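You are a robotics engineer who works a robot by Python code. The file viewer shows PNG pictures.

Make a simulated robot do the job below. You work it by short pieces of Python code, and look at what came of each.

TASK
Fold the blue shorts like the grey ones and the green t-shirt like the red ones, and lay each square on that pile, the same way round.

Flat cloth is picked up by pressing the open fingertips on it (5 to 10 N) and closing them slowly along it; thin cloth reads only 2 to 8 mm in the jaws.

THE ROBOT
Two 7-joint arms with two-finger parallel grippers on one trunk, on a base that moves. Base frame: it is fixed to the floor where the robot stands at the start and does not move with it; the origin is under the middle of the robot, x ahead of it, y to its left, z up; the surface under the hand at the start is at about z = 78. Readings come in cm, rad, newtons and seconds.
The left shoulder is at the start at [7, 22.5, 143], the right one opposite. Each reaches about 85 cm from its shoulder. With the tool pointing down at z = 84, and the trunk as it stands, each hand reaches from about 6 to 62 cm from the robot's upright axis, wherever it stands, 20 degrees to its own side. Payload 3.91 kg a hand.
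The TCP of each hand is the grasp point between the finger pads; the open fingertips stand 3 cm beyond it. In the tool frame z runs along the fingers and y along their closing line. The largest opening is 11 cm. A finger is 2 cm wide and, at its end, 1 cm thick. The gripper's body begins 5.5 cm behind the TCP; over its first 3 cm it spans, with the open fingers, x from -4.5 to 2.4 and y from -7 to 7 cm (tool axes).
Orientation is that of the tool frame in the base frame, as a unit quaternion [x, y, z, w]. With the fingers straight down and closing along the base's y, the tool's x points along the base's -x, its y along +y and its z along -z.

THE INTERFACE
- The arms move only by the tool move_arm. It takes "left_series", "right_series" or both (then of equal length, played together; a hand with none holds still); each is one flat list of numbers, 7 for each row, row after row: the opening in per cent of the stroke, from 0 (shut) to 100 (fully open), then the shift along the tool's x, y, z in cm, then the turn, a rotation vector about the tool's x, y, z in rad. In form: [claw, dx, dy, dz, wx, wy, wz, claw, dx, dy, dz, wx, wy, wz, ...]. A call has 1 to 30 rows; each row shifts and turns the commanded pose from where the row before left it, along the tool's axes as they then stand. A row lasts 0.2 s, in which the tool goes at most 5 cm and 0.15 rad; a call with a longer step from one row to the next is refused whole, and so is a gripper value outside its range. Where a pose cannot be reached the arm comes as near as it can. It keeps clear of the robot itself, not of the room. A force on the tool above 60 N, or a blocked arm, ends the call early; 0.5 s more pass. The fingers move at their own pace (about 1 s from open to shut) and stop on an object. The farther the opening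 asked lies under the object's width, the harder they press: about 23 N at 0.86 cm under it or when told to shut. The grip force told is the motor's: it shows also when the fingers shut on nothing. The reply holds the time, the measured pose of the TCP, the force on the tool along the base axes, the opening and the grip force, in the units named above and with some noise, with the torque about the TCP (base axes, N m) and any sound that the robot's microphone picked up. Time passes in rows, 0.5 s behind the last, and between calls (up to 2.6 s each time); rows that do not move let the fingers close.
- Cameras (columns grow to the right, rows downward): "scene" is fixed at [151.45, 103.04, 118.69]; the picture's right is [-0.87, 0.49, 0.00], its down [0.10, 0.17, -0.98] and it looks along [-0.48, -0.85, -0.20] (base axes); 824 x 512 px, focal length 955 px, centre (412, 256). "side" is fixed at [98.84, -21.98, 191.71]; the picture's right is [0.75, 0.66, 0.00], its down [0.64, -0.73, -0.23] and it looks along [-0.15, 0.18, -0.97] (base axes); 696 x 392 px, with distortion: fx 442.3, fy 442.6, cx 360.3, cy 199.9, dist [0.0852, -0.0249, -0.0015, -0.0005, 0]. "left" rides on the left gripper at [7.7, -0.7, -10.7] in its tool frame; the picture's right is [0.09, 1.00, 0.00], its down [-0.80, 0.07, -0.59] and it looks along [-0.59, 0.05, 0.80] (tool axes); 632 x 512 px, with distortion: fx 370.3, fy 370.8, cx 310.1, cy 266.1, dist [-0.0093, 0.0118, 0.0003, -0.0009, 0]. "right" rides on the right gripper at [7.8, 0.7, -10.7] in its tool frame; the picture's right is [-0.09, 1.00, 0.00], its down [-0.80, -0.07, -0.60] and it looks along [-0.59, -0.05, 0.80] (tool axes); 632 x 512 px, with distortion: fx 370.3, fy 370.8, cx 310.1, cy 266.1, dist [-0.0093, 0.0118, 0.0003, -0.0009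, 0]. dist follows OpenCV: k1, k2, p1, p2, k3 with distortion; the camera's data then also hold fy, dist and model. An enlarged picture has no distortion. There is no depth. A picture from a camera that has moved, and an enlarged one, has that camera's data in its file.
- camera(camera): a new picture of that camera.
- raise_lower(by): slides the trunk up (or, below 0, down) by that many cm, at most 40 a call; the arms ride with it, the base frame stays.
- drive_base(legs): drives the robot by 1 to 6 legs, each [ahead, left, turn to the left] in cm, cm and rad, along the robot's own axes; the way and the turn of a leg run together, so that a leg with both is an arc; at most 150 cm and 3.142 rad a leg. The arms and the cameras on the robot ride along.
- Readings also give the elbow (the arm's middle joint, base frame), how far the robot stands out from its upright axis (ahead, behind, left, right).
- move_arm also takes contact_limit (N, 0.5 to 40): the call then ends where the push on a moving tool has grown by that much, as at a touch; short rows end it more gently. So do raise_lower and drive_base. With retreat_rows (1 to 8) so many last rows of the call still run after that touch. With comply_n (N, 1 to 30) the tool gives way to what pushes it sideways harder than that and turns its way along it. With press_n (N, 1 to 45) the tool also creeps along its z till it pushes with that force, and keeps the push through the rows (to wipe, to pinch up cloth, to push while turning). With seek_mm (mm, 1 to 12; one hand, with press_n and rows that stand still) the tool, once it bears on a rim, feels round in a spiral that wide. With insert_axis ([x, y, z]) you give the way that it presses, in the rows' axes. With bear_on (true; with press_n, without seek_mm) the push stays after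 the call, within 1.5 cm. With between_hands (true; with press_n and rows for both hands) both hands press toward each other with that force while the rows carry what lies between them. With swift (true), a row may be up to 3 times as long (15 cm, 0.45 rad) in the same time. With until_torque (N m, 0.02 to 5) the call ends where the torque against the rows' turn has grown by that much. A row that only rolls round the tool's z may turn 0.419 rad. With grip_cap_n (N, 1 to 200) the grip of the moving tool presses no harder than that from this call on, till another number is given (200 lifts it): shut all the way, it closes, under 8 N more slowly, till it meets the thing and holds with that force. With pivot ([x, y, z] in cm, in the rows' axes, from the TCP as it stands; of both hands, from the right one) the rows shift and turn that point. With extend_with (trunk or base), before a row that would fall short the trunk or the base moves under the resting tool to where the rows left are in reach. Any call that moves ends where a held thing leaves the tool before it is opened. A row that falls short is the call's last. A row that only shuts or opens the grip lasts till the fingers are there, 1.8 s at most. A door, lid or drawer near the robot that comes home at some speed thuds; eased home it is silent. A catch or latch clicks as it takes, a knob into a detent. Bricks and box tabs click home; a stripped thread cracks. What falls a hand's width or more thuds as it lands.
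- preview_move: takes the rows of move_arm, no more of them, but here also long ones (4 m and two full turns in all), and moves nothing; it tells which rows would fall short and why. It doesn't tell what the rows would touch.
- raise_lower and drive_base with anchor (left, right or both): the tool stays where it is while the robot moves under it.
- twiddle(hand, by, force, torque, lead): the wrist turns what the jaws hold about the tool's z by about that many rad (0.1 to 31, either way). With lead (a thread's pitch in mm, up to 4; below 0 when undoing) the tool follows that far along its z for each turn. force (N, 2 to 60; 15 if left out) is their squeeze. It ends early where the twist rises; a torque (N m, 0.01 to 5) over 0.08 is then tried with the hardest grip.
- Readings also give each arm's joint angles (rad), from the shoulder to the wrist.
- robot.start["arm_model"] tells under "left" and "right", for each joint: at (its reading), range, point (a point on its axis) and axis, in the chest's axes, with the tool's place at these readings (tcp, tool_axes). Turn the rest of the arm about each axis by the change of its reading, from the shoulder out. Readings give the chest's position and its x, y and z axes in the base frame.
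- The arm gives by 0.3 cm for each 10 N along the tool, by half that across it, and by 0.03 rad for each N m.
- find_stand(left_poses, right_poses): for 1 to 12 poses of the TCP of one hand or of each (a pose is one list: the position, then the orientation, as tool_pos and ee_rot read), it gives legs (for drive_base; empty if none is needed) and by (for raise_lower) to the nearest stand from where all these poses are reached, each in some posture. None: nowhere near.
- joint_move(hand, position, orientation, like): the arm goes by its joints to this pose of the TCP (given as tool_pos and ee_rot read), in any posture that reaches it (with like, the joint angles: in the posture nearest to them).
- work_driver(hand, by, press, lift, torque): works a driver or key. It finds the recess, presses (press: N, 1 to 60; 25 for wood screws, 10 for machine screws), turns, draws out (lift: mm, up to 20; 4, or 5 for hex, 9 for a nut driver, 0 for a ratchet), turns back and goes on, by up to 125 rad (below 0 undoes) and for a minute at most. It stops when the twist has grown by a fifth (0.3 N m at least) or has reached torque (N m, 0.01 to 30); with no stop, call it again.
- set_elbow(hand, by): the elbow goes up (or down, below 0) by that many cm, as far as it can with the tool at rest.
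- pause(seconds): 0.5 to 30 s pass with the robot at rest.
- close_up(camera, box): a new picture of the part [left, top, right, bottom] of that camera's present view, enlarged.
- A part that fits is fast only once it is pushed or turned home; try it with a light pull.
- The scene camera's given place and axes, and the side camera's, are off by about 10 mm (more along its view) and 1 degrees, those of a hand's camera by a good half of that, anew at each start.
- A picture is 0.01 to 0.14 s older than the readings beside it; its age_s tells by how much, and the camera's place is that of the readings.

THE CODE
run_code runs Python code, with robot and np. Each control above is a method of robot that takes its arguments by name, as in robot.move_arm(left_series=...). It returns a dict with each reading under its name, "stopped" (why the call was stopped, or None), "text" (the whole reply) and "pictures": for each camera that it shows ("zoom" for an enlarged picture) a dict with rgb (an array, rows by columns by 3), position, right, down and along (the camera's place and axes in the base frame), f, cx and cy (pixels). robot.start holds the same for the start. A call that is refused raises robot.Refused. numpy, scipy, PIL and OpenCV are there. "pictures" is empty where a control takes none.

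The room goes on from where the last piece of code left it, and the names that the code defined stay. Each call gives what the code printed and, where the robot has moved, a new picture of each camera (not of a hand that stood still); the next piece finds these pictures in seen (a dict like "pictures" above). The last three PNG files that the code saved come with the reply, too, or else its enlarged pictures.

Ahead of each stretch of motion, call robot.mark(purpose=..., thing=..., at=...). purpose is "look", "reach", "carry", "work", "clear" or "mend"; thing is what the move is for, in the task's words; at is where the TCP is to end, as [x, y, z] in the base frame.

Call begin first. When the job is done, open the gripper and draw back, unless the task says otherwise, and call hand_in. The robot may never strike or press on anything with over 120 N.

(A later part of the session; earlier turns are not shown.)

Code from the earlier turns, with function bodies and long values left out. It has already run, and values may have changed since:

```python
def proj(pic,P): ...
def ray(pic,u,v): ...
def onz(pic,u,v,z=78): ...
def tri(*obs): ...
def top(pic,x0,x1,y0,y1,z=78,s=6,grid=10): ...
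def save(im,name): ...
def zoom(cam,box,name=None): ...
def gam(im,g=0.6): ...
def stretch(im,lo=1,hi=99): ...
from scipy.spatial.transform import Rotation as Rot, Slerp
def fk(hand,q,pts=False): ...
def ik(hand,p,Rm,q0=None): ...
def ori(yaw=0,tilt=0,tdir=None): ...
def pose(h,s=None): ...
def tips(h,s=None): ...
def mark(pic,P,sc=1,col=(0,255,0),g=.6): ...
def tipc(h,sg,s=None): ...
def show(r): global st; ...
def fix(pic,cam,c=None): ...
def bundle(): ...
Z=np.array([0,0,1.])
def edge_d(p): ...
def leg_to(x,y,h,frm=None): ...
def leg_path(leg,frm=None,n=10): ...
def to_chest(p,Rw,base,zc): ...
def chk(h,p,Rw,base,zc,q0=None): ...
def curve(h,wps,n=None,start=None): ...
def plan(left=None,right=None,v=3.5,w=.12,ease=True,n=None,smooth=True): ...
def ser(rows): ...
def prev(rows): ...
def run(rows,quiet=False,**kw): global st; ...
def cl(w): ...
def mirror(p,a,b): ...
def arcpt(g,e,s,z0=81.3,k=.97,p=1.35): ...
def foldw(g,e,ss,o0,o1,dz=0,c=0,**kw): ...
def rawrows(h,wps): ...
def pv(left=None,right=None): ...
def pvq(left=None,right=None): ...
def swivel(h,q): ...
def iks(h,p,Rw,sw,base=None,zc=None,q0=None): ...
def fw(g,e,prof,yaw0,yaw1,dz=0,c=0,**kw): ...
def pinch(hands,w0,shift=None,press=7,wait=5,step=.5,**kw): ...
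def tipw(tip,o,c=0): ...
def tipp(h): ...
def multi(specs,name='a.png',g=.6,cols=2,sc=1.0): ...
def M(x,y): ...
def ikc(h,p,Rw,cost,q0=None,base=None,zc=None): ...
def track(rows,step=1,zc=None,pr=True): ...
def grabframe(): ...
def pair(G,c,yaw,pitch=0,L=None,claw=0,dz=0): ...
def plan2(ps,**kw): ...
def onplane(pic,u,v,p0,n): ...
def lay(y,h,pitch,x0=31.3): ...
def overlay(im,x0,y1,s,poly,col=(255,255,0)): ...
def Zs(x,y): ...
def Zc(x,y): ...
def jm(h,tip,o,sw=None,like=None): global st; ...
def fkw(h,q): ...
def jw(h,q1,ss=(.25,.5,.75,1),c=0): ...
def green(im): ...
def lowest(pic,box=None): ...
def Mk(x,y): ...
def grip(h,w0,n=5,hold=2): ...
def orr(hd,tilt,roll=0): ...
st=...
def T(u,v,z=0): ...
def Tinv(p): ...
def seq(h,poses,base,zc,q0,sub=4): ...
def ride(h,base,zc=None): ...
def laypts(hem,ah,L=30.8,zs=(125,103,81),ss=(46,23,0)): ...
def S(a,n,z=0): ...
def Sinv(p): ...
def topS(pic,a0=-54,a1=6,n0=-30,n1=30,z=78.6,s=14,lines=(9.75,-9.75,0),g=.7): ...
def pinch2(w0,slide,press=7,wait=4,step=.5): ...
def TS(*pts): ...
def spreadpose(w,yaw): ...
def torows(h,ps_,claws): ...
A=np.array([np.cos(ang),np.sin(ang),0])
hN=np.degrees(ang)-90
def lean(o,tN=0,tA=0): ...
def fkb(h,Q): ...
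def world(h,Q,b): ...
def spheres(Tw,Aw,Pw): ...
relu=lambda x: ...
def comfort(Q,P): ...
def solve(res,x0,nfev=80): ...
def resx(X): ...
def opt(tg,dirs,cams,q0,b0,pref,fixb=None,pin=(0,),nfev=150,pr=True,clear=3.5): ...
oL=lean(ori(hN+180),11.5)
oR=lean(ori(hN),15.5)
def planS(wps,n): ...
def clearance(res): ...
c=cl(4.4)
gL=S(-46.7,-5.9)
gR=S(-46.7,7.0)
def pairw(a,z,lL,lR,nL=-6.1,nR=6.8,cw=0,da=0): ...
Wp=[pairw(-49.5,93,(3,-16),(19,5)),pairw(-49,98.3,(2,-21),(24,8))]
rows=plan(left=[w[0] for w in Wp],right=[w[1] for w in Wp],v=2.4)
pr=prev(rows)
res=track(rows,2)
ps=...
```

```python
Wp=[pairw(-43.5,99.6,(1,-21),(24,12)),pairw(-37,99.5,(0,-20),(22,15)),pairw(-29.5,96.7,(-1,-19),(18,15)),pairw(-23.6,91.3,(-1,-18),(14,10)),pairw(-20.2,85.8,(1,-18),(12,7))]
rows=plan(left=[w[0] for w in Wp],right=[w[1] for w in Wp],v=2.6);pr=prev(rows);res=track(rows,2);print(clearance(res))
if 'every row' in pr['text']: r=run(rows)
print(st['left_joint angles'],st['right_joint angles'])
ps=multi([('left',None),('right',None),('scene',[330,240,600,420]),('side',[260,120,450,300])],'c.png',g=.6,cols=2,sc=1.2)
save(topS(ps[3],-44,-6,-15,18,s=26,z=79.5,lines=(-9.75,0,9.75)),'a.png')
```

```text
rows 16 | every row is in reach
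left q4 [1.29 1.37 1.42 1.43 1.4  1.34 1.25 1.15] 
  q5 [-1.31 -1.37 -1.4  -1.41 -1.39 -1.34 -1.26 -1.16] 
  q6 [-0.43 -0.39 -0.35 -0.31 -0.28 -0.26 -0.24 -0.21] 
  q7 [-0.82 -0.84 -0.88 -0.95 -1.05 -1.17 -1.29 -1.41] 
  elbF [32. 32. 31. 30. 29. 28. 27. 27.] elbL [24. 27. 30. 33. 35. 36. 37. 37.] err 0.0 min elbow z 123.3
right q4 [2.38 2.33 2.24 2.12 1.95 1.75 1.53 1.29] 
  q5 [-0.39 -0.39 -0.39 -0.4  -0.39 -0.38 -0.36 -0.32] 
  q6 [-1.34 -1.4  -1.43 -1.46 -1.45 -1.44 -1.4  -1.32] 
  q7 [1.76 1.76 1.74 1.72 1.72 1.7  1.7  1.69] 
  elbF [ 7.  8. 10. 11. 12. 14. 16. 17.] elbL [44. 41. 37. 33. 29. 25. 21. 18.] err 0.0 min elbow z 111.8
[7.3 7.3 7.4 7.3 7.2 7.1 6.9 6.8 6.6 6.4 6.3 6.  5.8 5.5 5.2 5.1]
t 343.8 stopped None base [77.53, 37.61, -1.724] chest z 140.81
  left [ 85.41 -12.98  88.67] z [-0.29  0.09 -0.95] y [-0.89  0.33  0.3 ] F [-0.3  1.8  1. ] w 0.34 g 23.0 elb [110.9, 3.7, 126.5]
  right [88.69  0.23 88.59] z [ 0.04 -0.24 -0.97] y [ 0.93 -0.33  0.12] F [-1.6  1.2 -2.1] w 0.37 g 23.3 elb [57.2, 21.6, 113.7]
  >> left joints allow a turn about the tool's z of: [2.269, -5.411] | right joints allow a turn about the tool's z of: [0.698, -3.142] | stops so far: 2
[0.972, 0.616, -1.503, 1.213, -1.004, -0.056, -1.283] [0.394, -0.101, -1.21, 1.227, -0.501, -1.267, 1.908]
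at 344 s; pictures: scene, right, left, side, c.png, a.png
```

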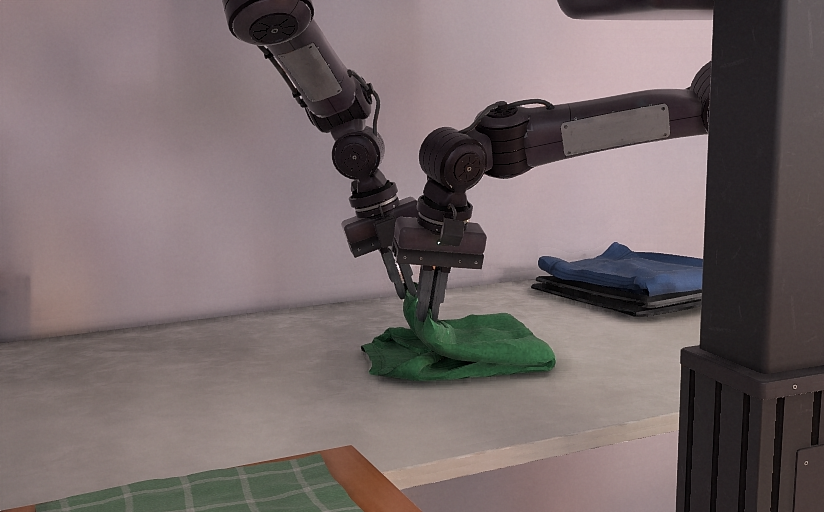

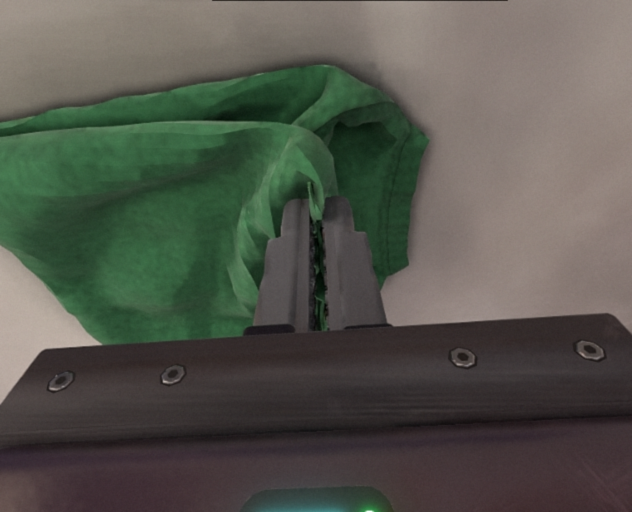

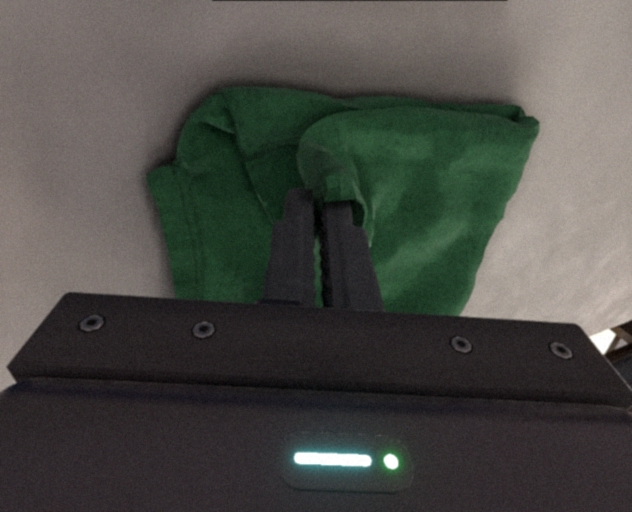

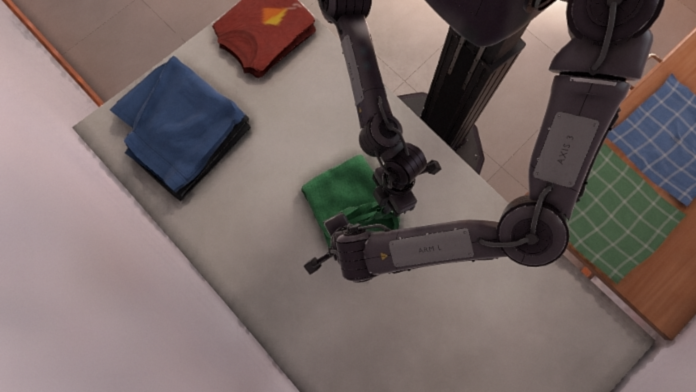

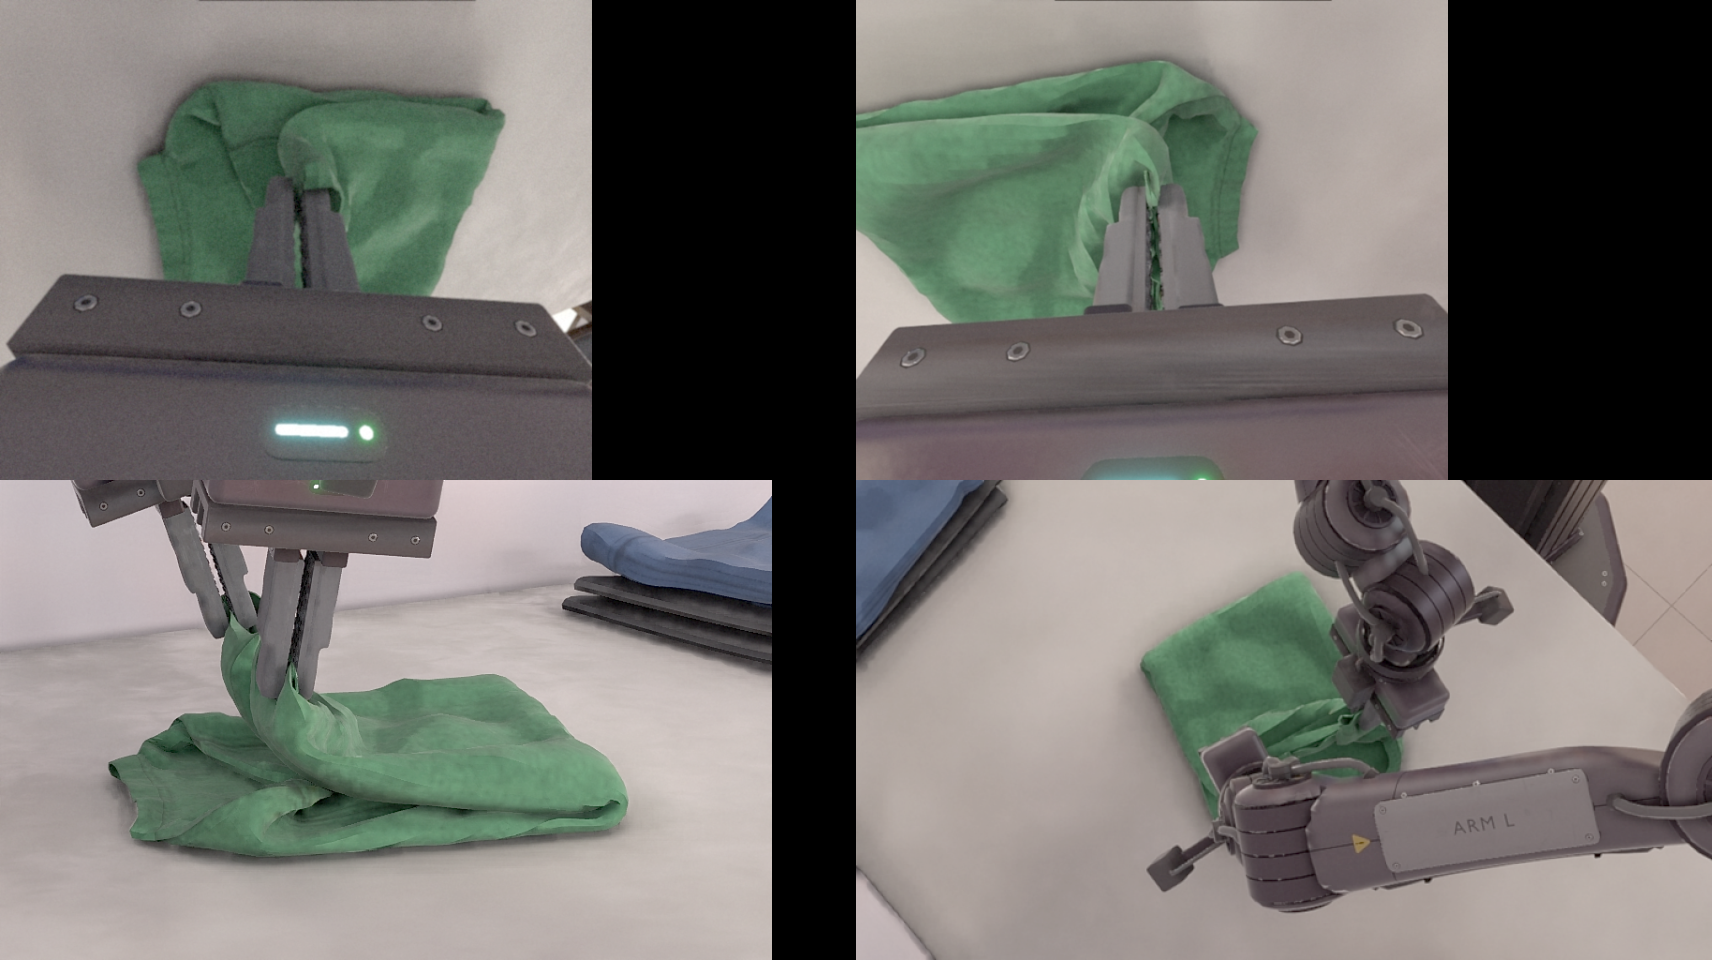

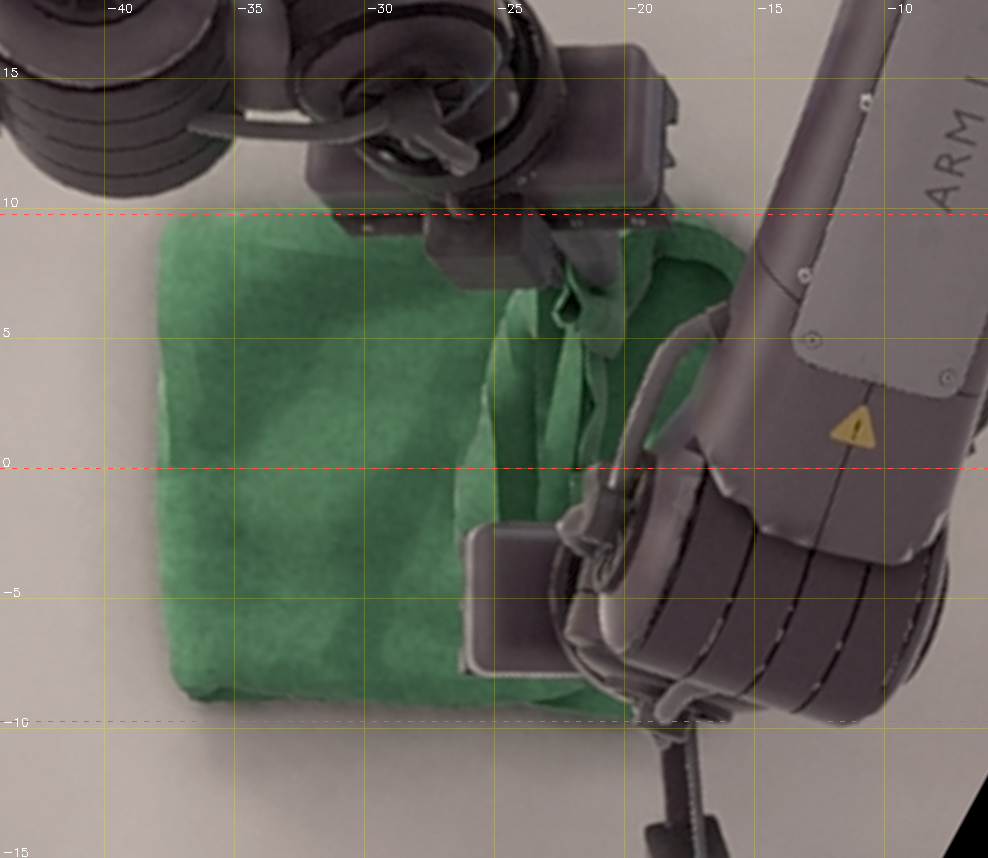

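```python
ps=multi([('side',[330,185,400,235]),('scene',[390,275,480,350]),('right',[200,100,400,330]),('left',[260,90,420,320])],'c.png',g=.55,cols=2,sc=1.5)
print(Sinv(tipp('left')),tipp('left')[2],Sinv(tipp('right')),tipp('right')[2])
```

```text
[-19.98  -6.06] 85.8130044297386 [-20.09   6.91] 85.6775725022343
at 344 s; pictures: none, as the robot has not moved
```

View /workdir/runs/start0/c.png

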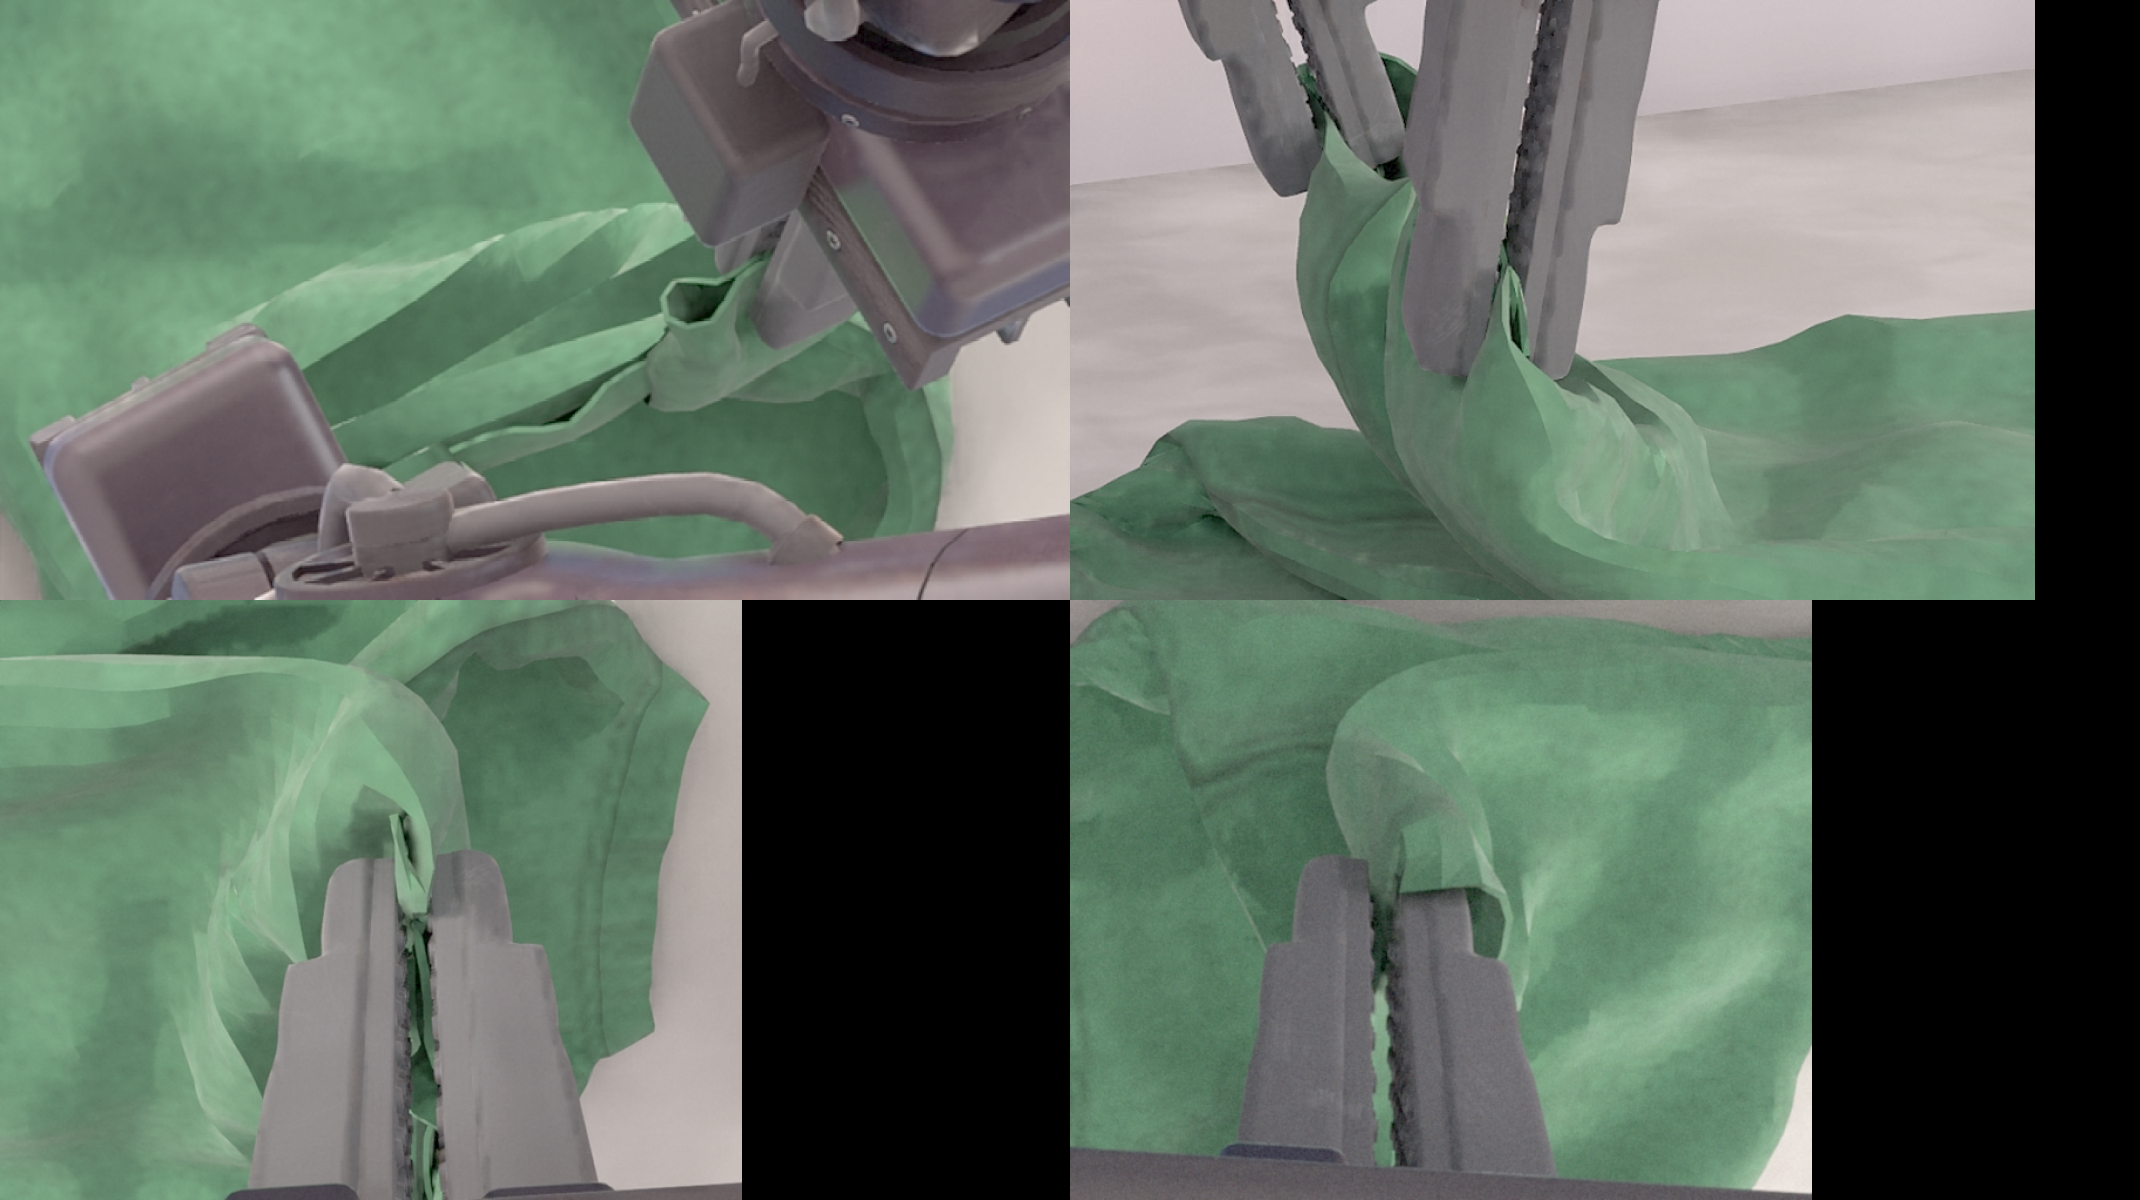

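```python
Wp=[pairw(-18.4,83.6,(2,-24),(11,3)),pairw(-17.0,82.0,(3,-30),(10,-2))]
Wq=[pairw(-16.6,82.0,(3,-30),(10,-2),cw=cl(1.5)),pairw(-16.0,81.9,(3,-30),(10,-1),cw=cl(2.6)),pairw(-14.2,81.9,(3,-30),(10,2),cw=cl(2.6)),pairw(-13,84,(3,-26),(10,6),cw=cl(2.6)),pairw(-16,88,(2,-18),(12,10),cw=cl(3))]
rows=plan(left=[w[0] for w in Wp],right=[w[1] for w in Wp],v=1.3,ease=False)
for h in rows:
    k=0 if h=='left' else 1;p0,R0_=Wp[-1][k][:2];ex=[]
    seqp=[Wp[-1][k][:2],Wq[0][k][:2],Wq[1][k][:2]];cs=[cl(1.5),cl(2.6),cl(2.6)]
    for a_,b_ in((1,2),(2,3),(3,4)):
        for s in(.5,1): seqp.append((Wq[a_][k][0]+(Wq[b_][k][0]-Wq[a_][k][0])*s,Slerp([0,1],Rot.concatenate([Wq[a_][k][1],Wq[b_][k][1]]))(s)));cs.append(Wq[b_][k][2])
    for (p1,R1_),c_ in zip(seqp,cs): ex.append([c_,*R0_.inv().apply(p1-p0),*(R0_.inv()*R1_).as_rotvec()]);p0,R0_=p1,R1_
    rows[h]=np.vstack([rows[h],ex])
pr=prev(rows);res=track(rows,1);print(clearance(res))
```

```text
rows 14 | right hand would fall short: row 1, 2, 3, 4, 5 (row 1: the arm would meet the robot's body; short by 0.9 cm and 0.017 rad; the last pose is in reach with the trunk moved by -30.0 cm; with extend_with the robot looks for a place from which the rows are in reach)
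left q4 [1.12 1.07 1.02 0.95 0.87 0.87 0.86 0.84 0.82 0.79 0.87 0.94 1.1  1.22] 
  q5 [-0.98 -0.95 -0.93 -0.91 -0.9  -0.9  -0.9  -0.9  -0.91 -0.91 -0.93 -0.94 -0.97 -1.02] 
  q6 [0.02 0.08 0.14 0.22 0.3  0.3  0.31 0.33 0.35 0.37 0.31 0.26 0.12 0.01] 
  q7 [-1.34 -1.39 -1.43 -1.48 -1.53 -1.53 -1.53 -1.55 -1.56 -1.58 -1.55 -1.52 -1.42 -1.32] 
  elbF [28. 28. 28. 28. 28. 28. 28. 28. 28. 28. 28. 27. 27. 28.] elbL [38. 38. 38. 37. 37. 37. 37. 37. 37. 37. 38. 39. 40. 40.] err 0.0 min elbow z 124.6
right q4 [1.12 1.03 0.93 0.81 0.75 0.75 0.75 0.75 0.75 0.75 0.77 0.79 0.96 1.15] 
  q5 [-0.49 -0.48 -0.47 -0.45 -0.25 -0.25 -0.25 -0.26 -0.27 -0.28 -0.3  -0.32 -0.35 -0.37] 
  q6 [-1.25 -1.24 -1.23 -1.22 -1.24 -1.24 -1.23 -1.21 -1.17 -1.14 -1.14 -1.13 -1.21 -1.26] 
  q7 [1.89 1.88 1.86 1.83 1.62 1.62 1.62 1.64 1.66 1.68 1.7  1.72 1.75 1.77] 
  elbF [19. 20. 20. 20. 19. 19. 19. 19. 19. 19. 19. 20. 19. 19.] elbL [16. 14. 13. 11. 10. 10. 10. 10. 10. 10. 10. 10. 12. 15.] err 1.4 min elbow z 114.3
[5.  4.8 4.7 4.5 4.5 4.5 4.5 4.5 4.5 4.5 4.5 4.4 4.7 4.9]
at 344 s; pictures: scene, side
```

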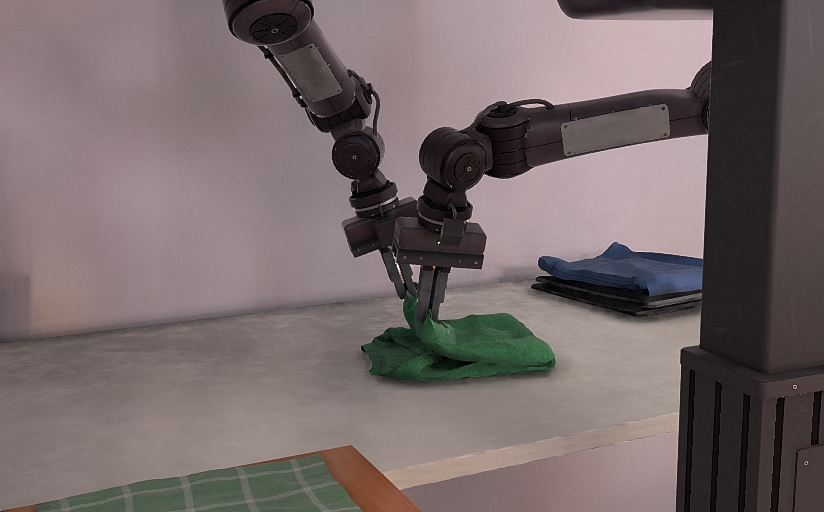

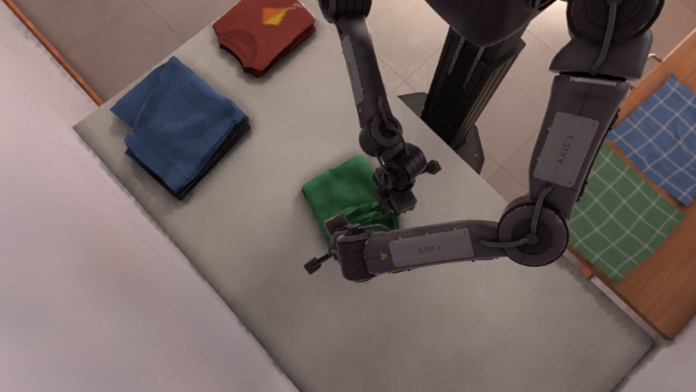

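```python
KP=[(-19.2,84.6,-21,11,0),(-18.4,83.6,-24,14,0),(-17.6,82.7,-27,17,0),(-17,82.1,-30,20,0),(-17,82.1,-30,20,1.5),(-16.6,82.1,-30,21,2.6),(-16,82.1,-30,22,2.6),(-15,82,-30,24,2.6),(-14,82,-30,26,2.6),(-13.2,82.3,-29,28,2.6),(-13,83.6,-26,27,2.6),(-14,85.8,-22,24,2.8),(-16,87.8,-18,20,3),(-18,88.6,-16,17,3.3)]
Wp=[pairw(a,z,(2,tl),(9,tr),cw=cl(w)) for a,z,tl,tr,w in KP]
rows={h:torows(h,[w[k][:2] for w in Wp],[w[k][2] for w in Wp]) for k,h in enumerate(('left','right'))}
pr=prev(rows);res=track(rows,1);print(clearance(res))
if 'every row' in pr['text']:
    r=run(rows)
    ps=multi([('left',None),('right',None),('scene',[330,240,600,420]),('side',[260,120,450,300])],'c.png',g=.6,cols=2,sc=1.2)
    save(np.hstack([topS(p,-42,-8,-14,16,s=19,z=80.5,lines=(-9.75,0,9.75)) for p in(ps[3],ps[0],ps[1])]),'a.png')
```

```text
rows 14 | every row is in reach
left q4 [1.11 1.03 0.94 0.84 0.84 0.83 0.82 0.78 0.75 0.77 0.89 1.07 1.21 1.27] 
  q5 [-0.96 -0.94 -0.92 -0.92 -0.92 -0.92 -0.92 -0.93 -0.93 -0.94 -0.95 -0.98 -1.02 -1.04] 
  q6 [ 0.04  0.12  0.22  0.32  0.32  0.33  0.34  0.37  0.39  0.38  0.28  0.14  0.01 -0.06] 
  q7 [-1.36 -1.42 -1.48 -1.53 -1.53 -1.54 -1.55 -1.57 -1.59 -1.59 -1.53 -1.43 -1.32 -1.25] 
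  elbF [28. 28. 28. 28. 28. 28. 28. 28. 28. 28. 28. 27. 28. 28.] elbL [38. 38. 37. 36. 36. 36. 36. 36. 36. 37. 38. 40. 40. 40.] err 0.0 min elbow z 124.7
right q4 [1.16 1.14 1.11 1.09 1.09 1.09 1.07 1.04 1.01 1.01 1.05 1.15 1.25 1.32] 
  q5 [-0.51 -0.46 -0.42 -0.38 -0.38 -0.37 -0.35 -0.33 -0.31 -0.29 -0.32 -0.39 -0.48 -0.55] 
  q6 [-1.15 -1.06 -0.98 -0.9  -0.9  -0.88 -0.86 -0.81 -0.76 -0.73 -0.79 -0.91 -1.06 -1.15] 
  q7 [1.88 1.87 1.86 1.85 1.85 1.85 1.85 1.84 1.83 1.83 1.84 1.86 1.89 1.89] 
  elbF [19. 19. 19. 19. 19. 19. 19. 19. 19. 19. 19. 19. 19. 18.] elbL [17. 18. 18. 18. 18. 18. 18. 17. 17. 17. 17. 17. 18. 19.] err 0.0 min elbow z 113.3
[4.4 4.3 4.3 4.4 4.4 4.5 4.5 4.6 4.7 4.7 4.5 4.3 4.3 4.3]
t 348.5 stopped None base [77.53, 37.61, -1.724] chest z 140.79
  left [ 87.05 -13.62  91.53] z [-0.27  0.06 -0.96] y [-0.9   0.32  0.28] F [0.6 0.9 0. ] w 3.35 g 0.2 elb [112.8, 4.0, 127.99]
  right [90.06 -0.59 91.49] z [ 0.22 -0.24 -0.94] y [ 0.9  -0.32  0.3 ] F [-0.6  1.  -2.4] w 3.29 g 0.0 elb [55.5, 21.4, 113.7]
  >> left joints allow a turn about the tool's z of: [2.269, -4.712] | right joints allow a turn about the tool's z of: [1.222, -3.84] | stops so far: 2
at 349 s; pictures: scene, right, left, side, c.png, a.png
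```

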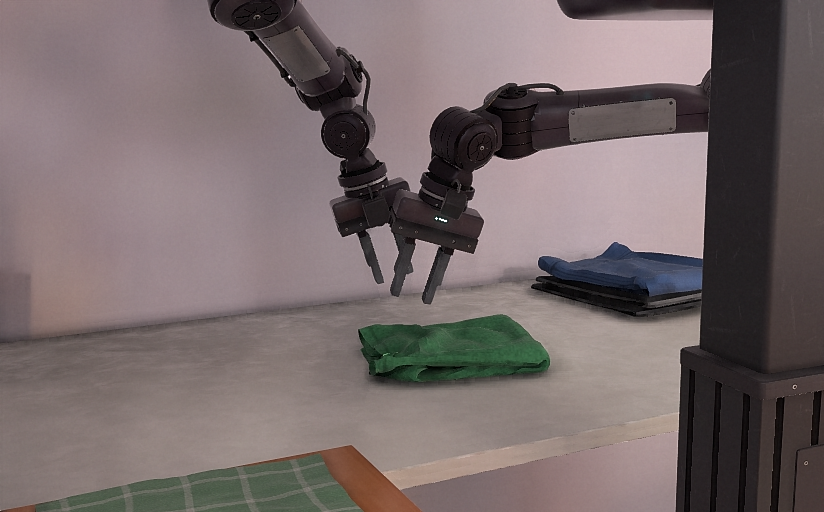

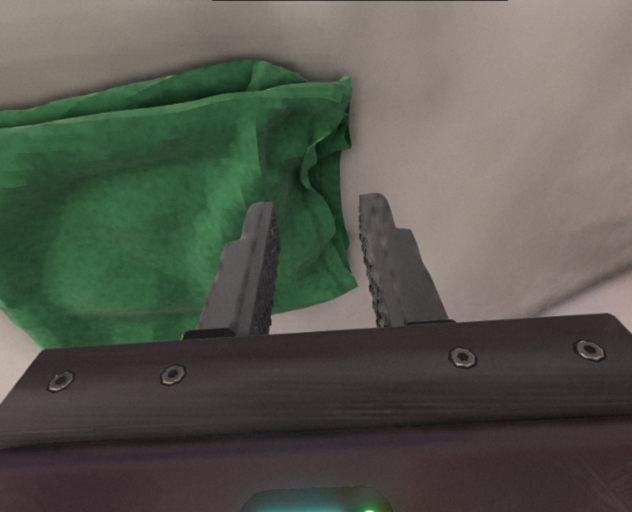

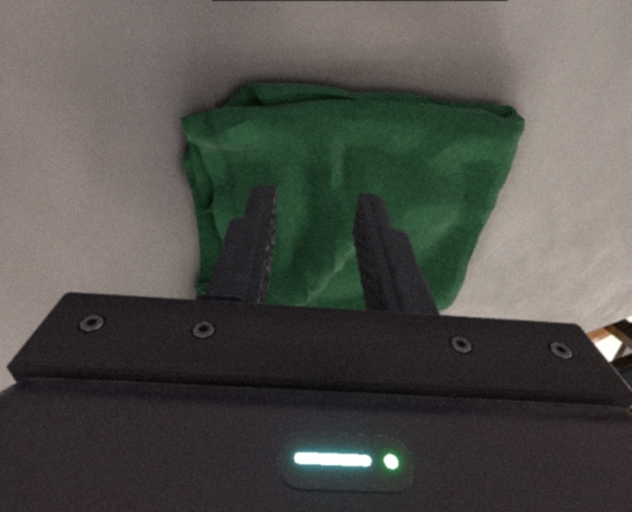

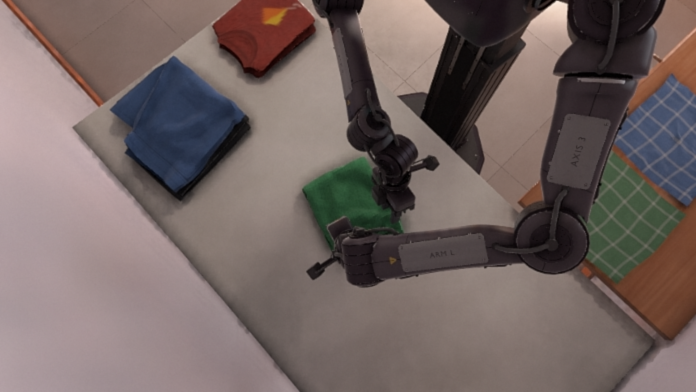

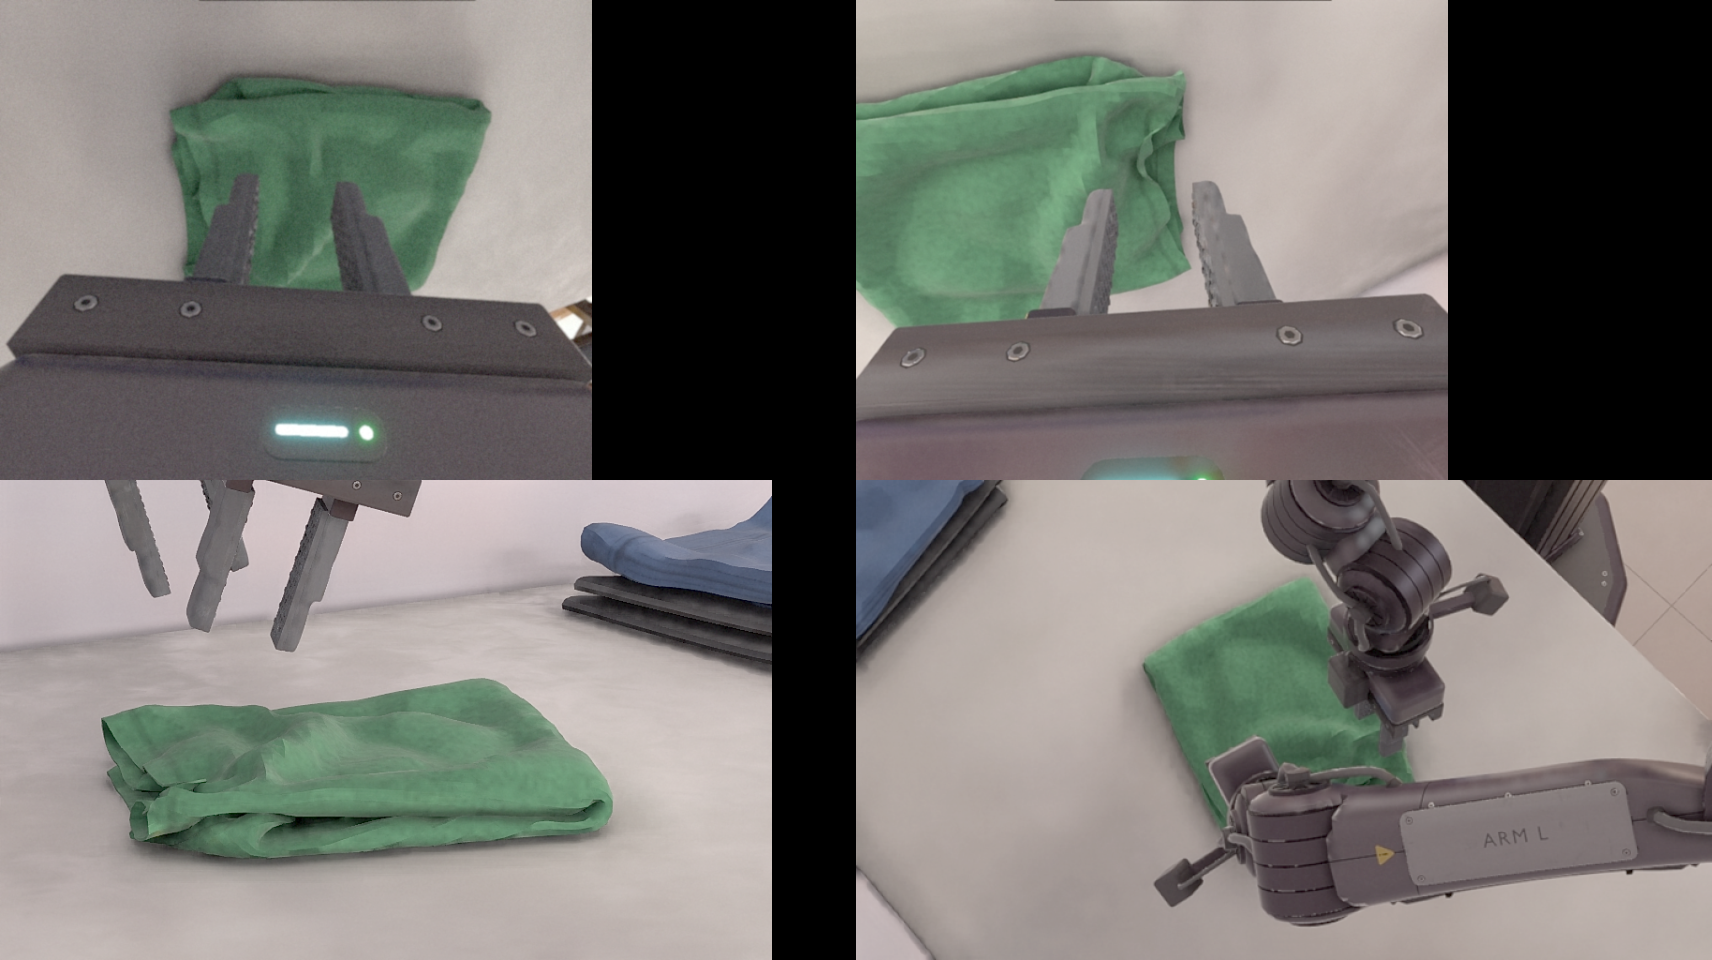

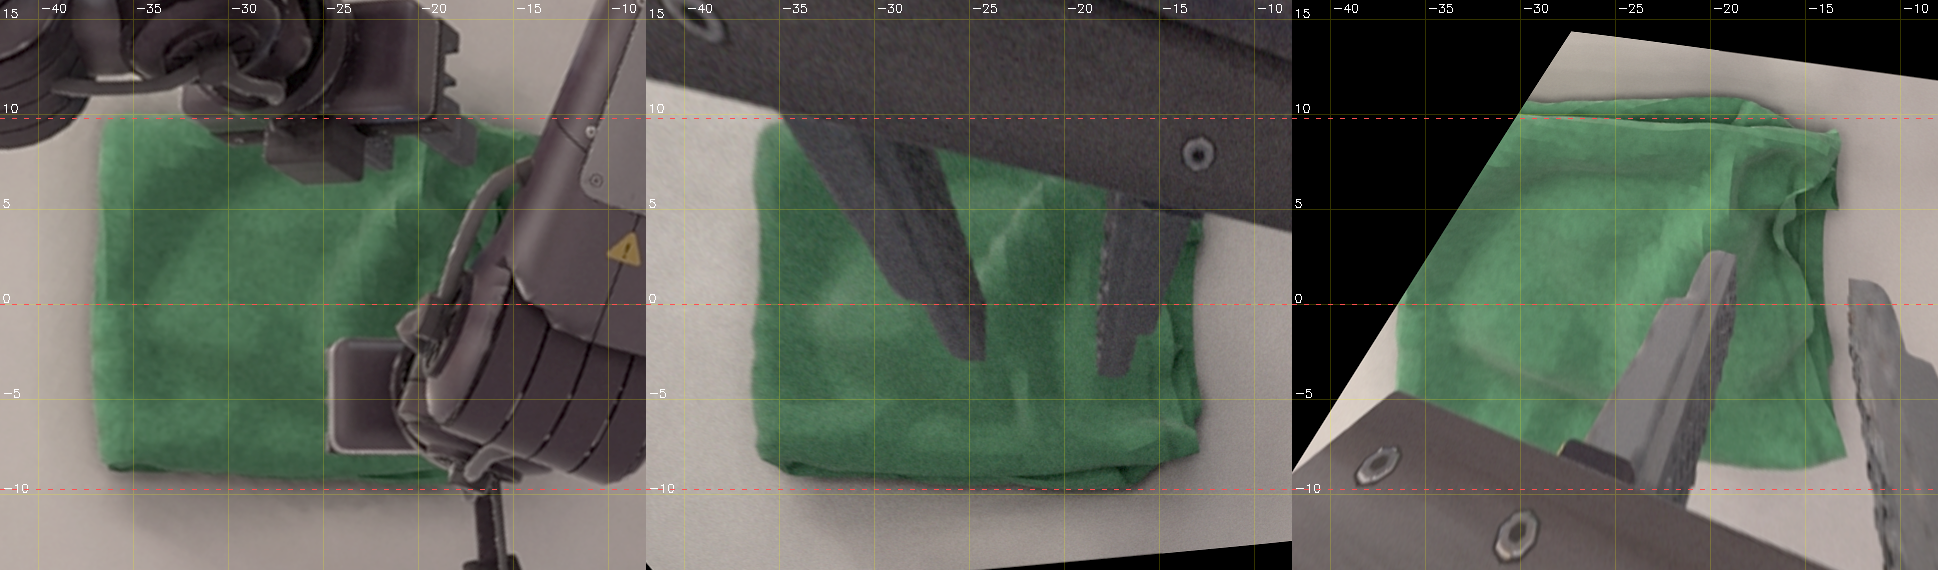

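```python
st_=[(0,0,78.4,0),(1.5,0,84,0),(4,3,92,0),(5,14,99,0),(4,38,103,-1.5),(2,62,105,-3),(0,84,105.5,-4),(-1,101,105.5,-5)];K=len(st_)
dirs=np.array([Rot.from_euler('z',s[1],degrees=True).apply(A) for s in st_]);Dn=np.c_[-dirs[:,1],dirs[:,0],0*dirs[:,0]];cs=np.array([S(-33.2+d,.65+e,z) for d,_,z,e in st_])
b0=np.r_[st['robot x, y, heading'],st['chest position'][2]]
R2=opt({'left':cs-6*Dn,'right':cs+6*Dn},dirs,{'left':-1,'right':1},{'left':st['left_joint angles'],'right':st['right_joint angles']},b0,(np.array([0,0,0,0,-.1,-.25,-.4,-.55]),np.array([1,2,2,2,2,2,3,5])),fixb=[3,3,100,1])
print(st['left_joint angles'],st['right_joint angles'])
```

```text
cost 3.4 [ 77.53  37.61 -98.79 141.  ] [3.47 3.52 3.84 4.85 6.72 7.28 6.52 5.67]
left
[[  1.04   0.    -1.99   0.85  -0.91  -0.16  -0.86   1.26  -0.01   0.02  32.19  20.87 125.14]
 [  1.2    0.15  -2.01   1.16  -0.94  -0.16  -0.73   1.89  -1.3   -0.    34.31  25.3  129.4 ]
 [  1.41   0.32  -2.02   1.47  -1.    -0.14  -0.55   3.42  -1.89  -0.47  35.25  30.24 135.46]
 [  1.58   0.47  -2.02   1.72  -1.02  -0.14  -0.27   6.37  -4.62  -1.3   34.27  34.57 140.47]
 [  1.66   0.59  -2.     1.86  -1.01  -0.18   0.14   7.03 -11.26   0.19  32.62  37.74 142.53]
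 [  1.67   0.66  -1.97   1.98  -0.99  -0.29   0.57   3.58 -18.62   0.38  31.47  39.53 142.78]
 [  1.64   0.68  -1.96   2.09  -0.97  -0.47   0.97  -2.71 -24.64   1.    31.2   39.97 142.08]
 [  1.6    0.65  -1.98   2.16  -0.96  -0.69   1.31  -9.08 -30.01   0.03  31.7   39.28 141.09]]
right
[[  0.27   0.15  -1.14   1.3   -0.45  -1.21   1.75   8.86   0.01  -0.01  15.46 -25.05 112.39]
 [  0.18   0.19  -1.02   1.53  -0.5   -1.27   1.73   9.34   6.05  -0.29  13.26 -26.5  111.98]
 [  0.1    0.22  -0.92   1.79  -0.56  -1.31   1.68  12.67  14.49   0.2   11.04 -27.41 111.7 ]
 [  0.05   0.27  -0.84   2.02  -0.64  -1.32   1.55  20.58  17.73   1.64   9.51 -28.89 111.81]
 [  0.08   0.37  -0.78   2.16  -0.79  -1.32   1.26  32.13   4.77   0.33  10.47 -31.87 112.74]
 [  0.16   0.47  -0.74   2.22  -0.93  -1.31   0.91  31.87 -14.18  -0.76  12.62 -34.76 114.25]
 [  0.23   0.53  -0.72   2.21  -1.    -1.3    0.58  20.69 -29.11  -0.93  14.29 -36.58 115.61]
 [  0.28   0.55  -0.71   2.17  -1.01  -1.26   0.3    9.75 -35.77  -0.02  15.55 -37.12 116.33]]
[1.009, 0.693, -1.485, 1.316, -1.045, -0.08, -1.244] [0.405, -0.047, -1.154, 1.337, -0.628, -1.131, 2.019]
at 349 s; pictures: none, as the robot has not moved
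```

```python
c=cl(5.0);aG=-34.8
robot.mark(purpose='reach',thing='fold edge of the folded green t-shirt',at=[float(x) for x in S(aG,-5.3,81.4)])
Wp=[pairw(-27,87.5,(2,-8),(11,8),-5.6,6.7,cl(4.6)),pairw(aG,83.2,(1.5,1.5),(11,1.5),-5.3,6.6,c)]
rows=plan(left=[w[0] for w in Wp],right=[w[1] for w in Wp],v=3);pr=prev(rows);res=track(rows,2);print(clearance(res))
if 'every row' in pr['text']:
    r=run(rows)
    ps=multi([('left',None),('right',None),('scene',[330,240,600,420]),('side',[260,120,450,300])],'c.png',g=.6,cols=2,sc=1.2)
    save(np.hstack([topS(p,-42,-8,-14,16,s=19,z=80,lines=(-9.75,0,9.75)) for p in(ps[3],ps[0],ps[1])]),'a.png')
    print([round(pose(h)[1].apply([0,1,0])@A*pose(h)[1].apply([0,1,0])[2],3) for h in('left','right')])
```

```text
rows 8 | every row is in reach
left q4 [1.29 1.31 1.24 1.05] 
  q5 [-1.06 -1.08 -1.12 -1.13] 
  q6 [-0.11 -0.25 -0.37 -0.45] 
  q7 [-1.22 -1.09 -0.99 -0.94] 
  elbF [28. 30. 31. 32.] elbL [39. 36. 31. 25.] err 0.0 min elbow z 123.9
right q4 [1.35 1.46 1.53 1.53] 
  q5 [-0.66 -0.72 -0.77 -0.75] 
  q6 [-1.16 -1.26 -1.31 -1.29] 
  q7 [2.02 2.04 2.04 2.04] 
  elbF [19. 18. 16. 16.] elbL [20. 22. 25. 28.] err 0.0 min elbow z 112.5
[4.4 4.2 4.1 4.1 4.1 3.9 3.8 3.4]
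t 350.8 stopped None base [77.53, 37.61, -1.724] chest z 140.78
  left [70.74 -6.84 86.15] z [ 0.02 -0.03 -1.  ] y [-0.94  0.34 -0.03] F [-2.7  1.8  0.7] w 4.96 g 0.1 elb [95.8, 2.6, 123.7]
  right [74.9   4.81 86.17] z [-0.05 -0.18 -0.98] y [ 0.94 -0.34  0.02] F [-1.7 -0.2 -0.6] w 4.99 g 0.2 elb [47.1, 26.2, 112.7]
  >> left joints allow a turn about the tool's z of: [2.618, -4.887] | right joints allow a turn about the tool's z of: [2.967, -6.283] | stops so far: 2
[np.float64(0.03), np.float64(0.019)]
at 351 s; pictures: scene, right, left, side, c.png, a.png
```

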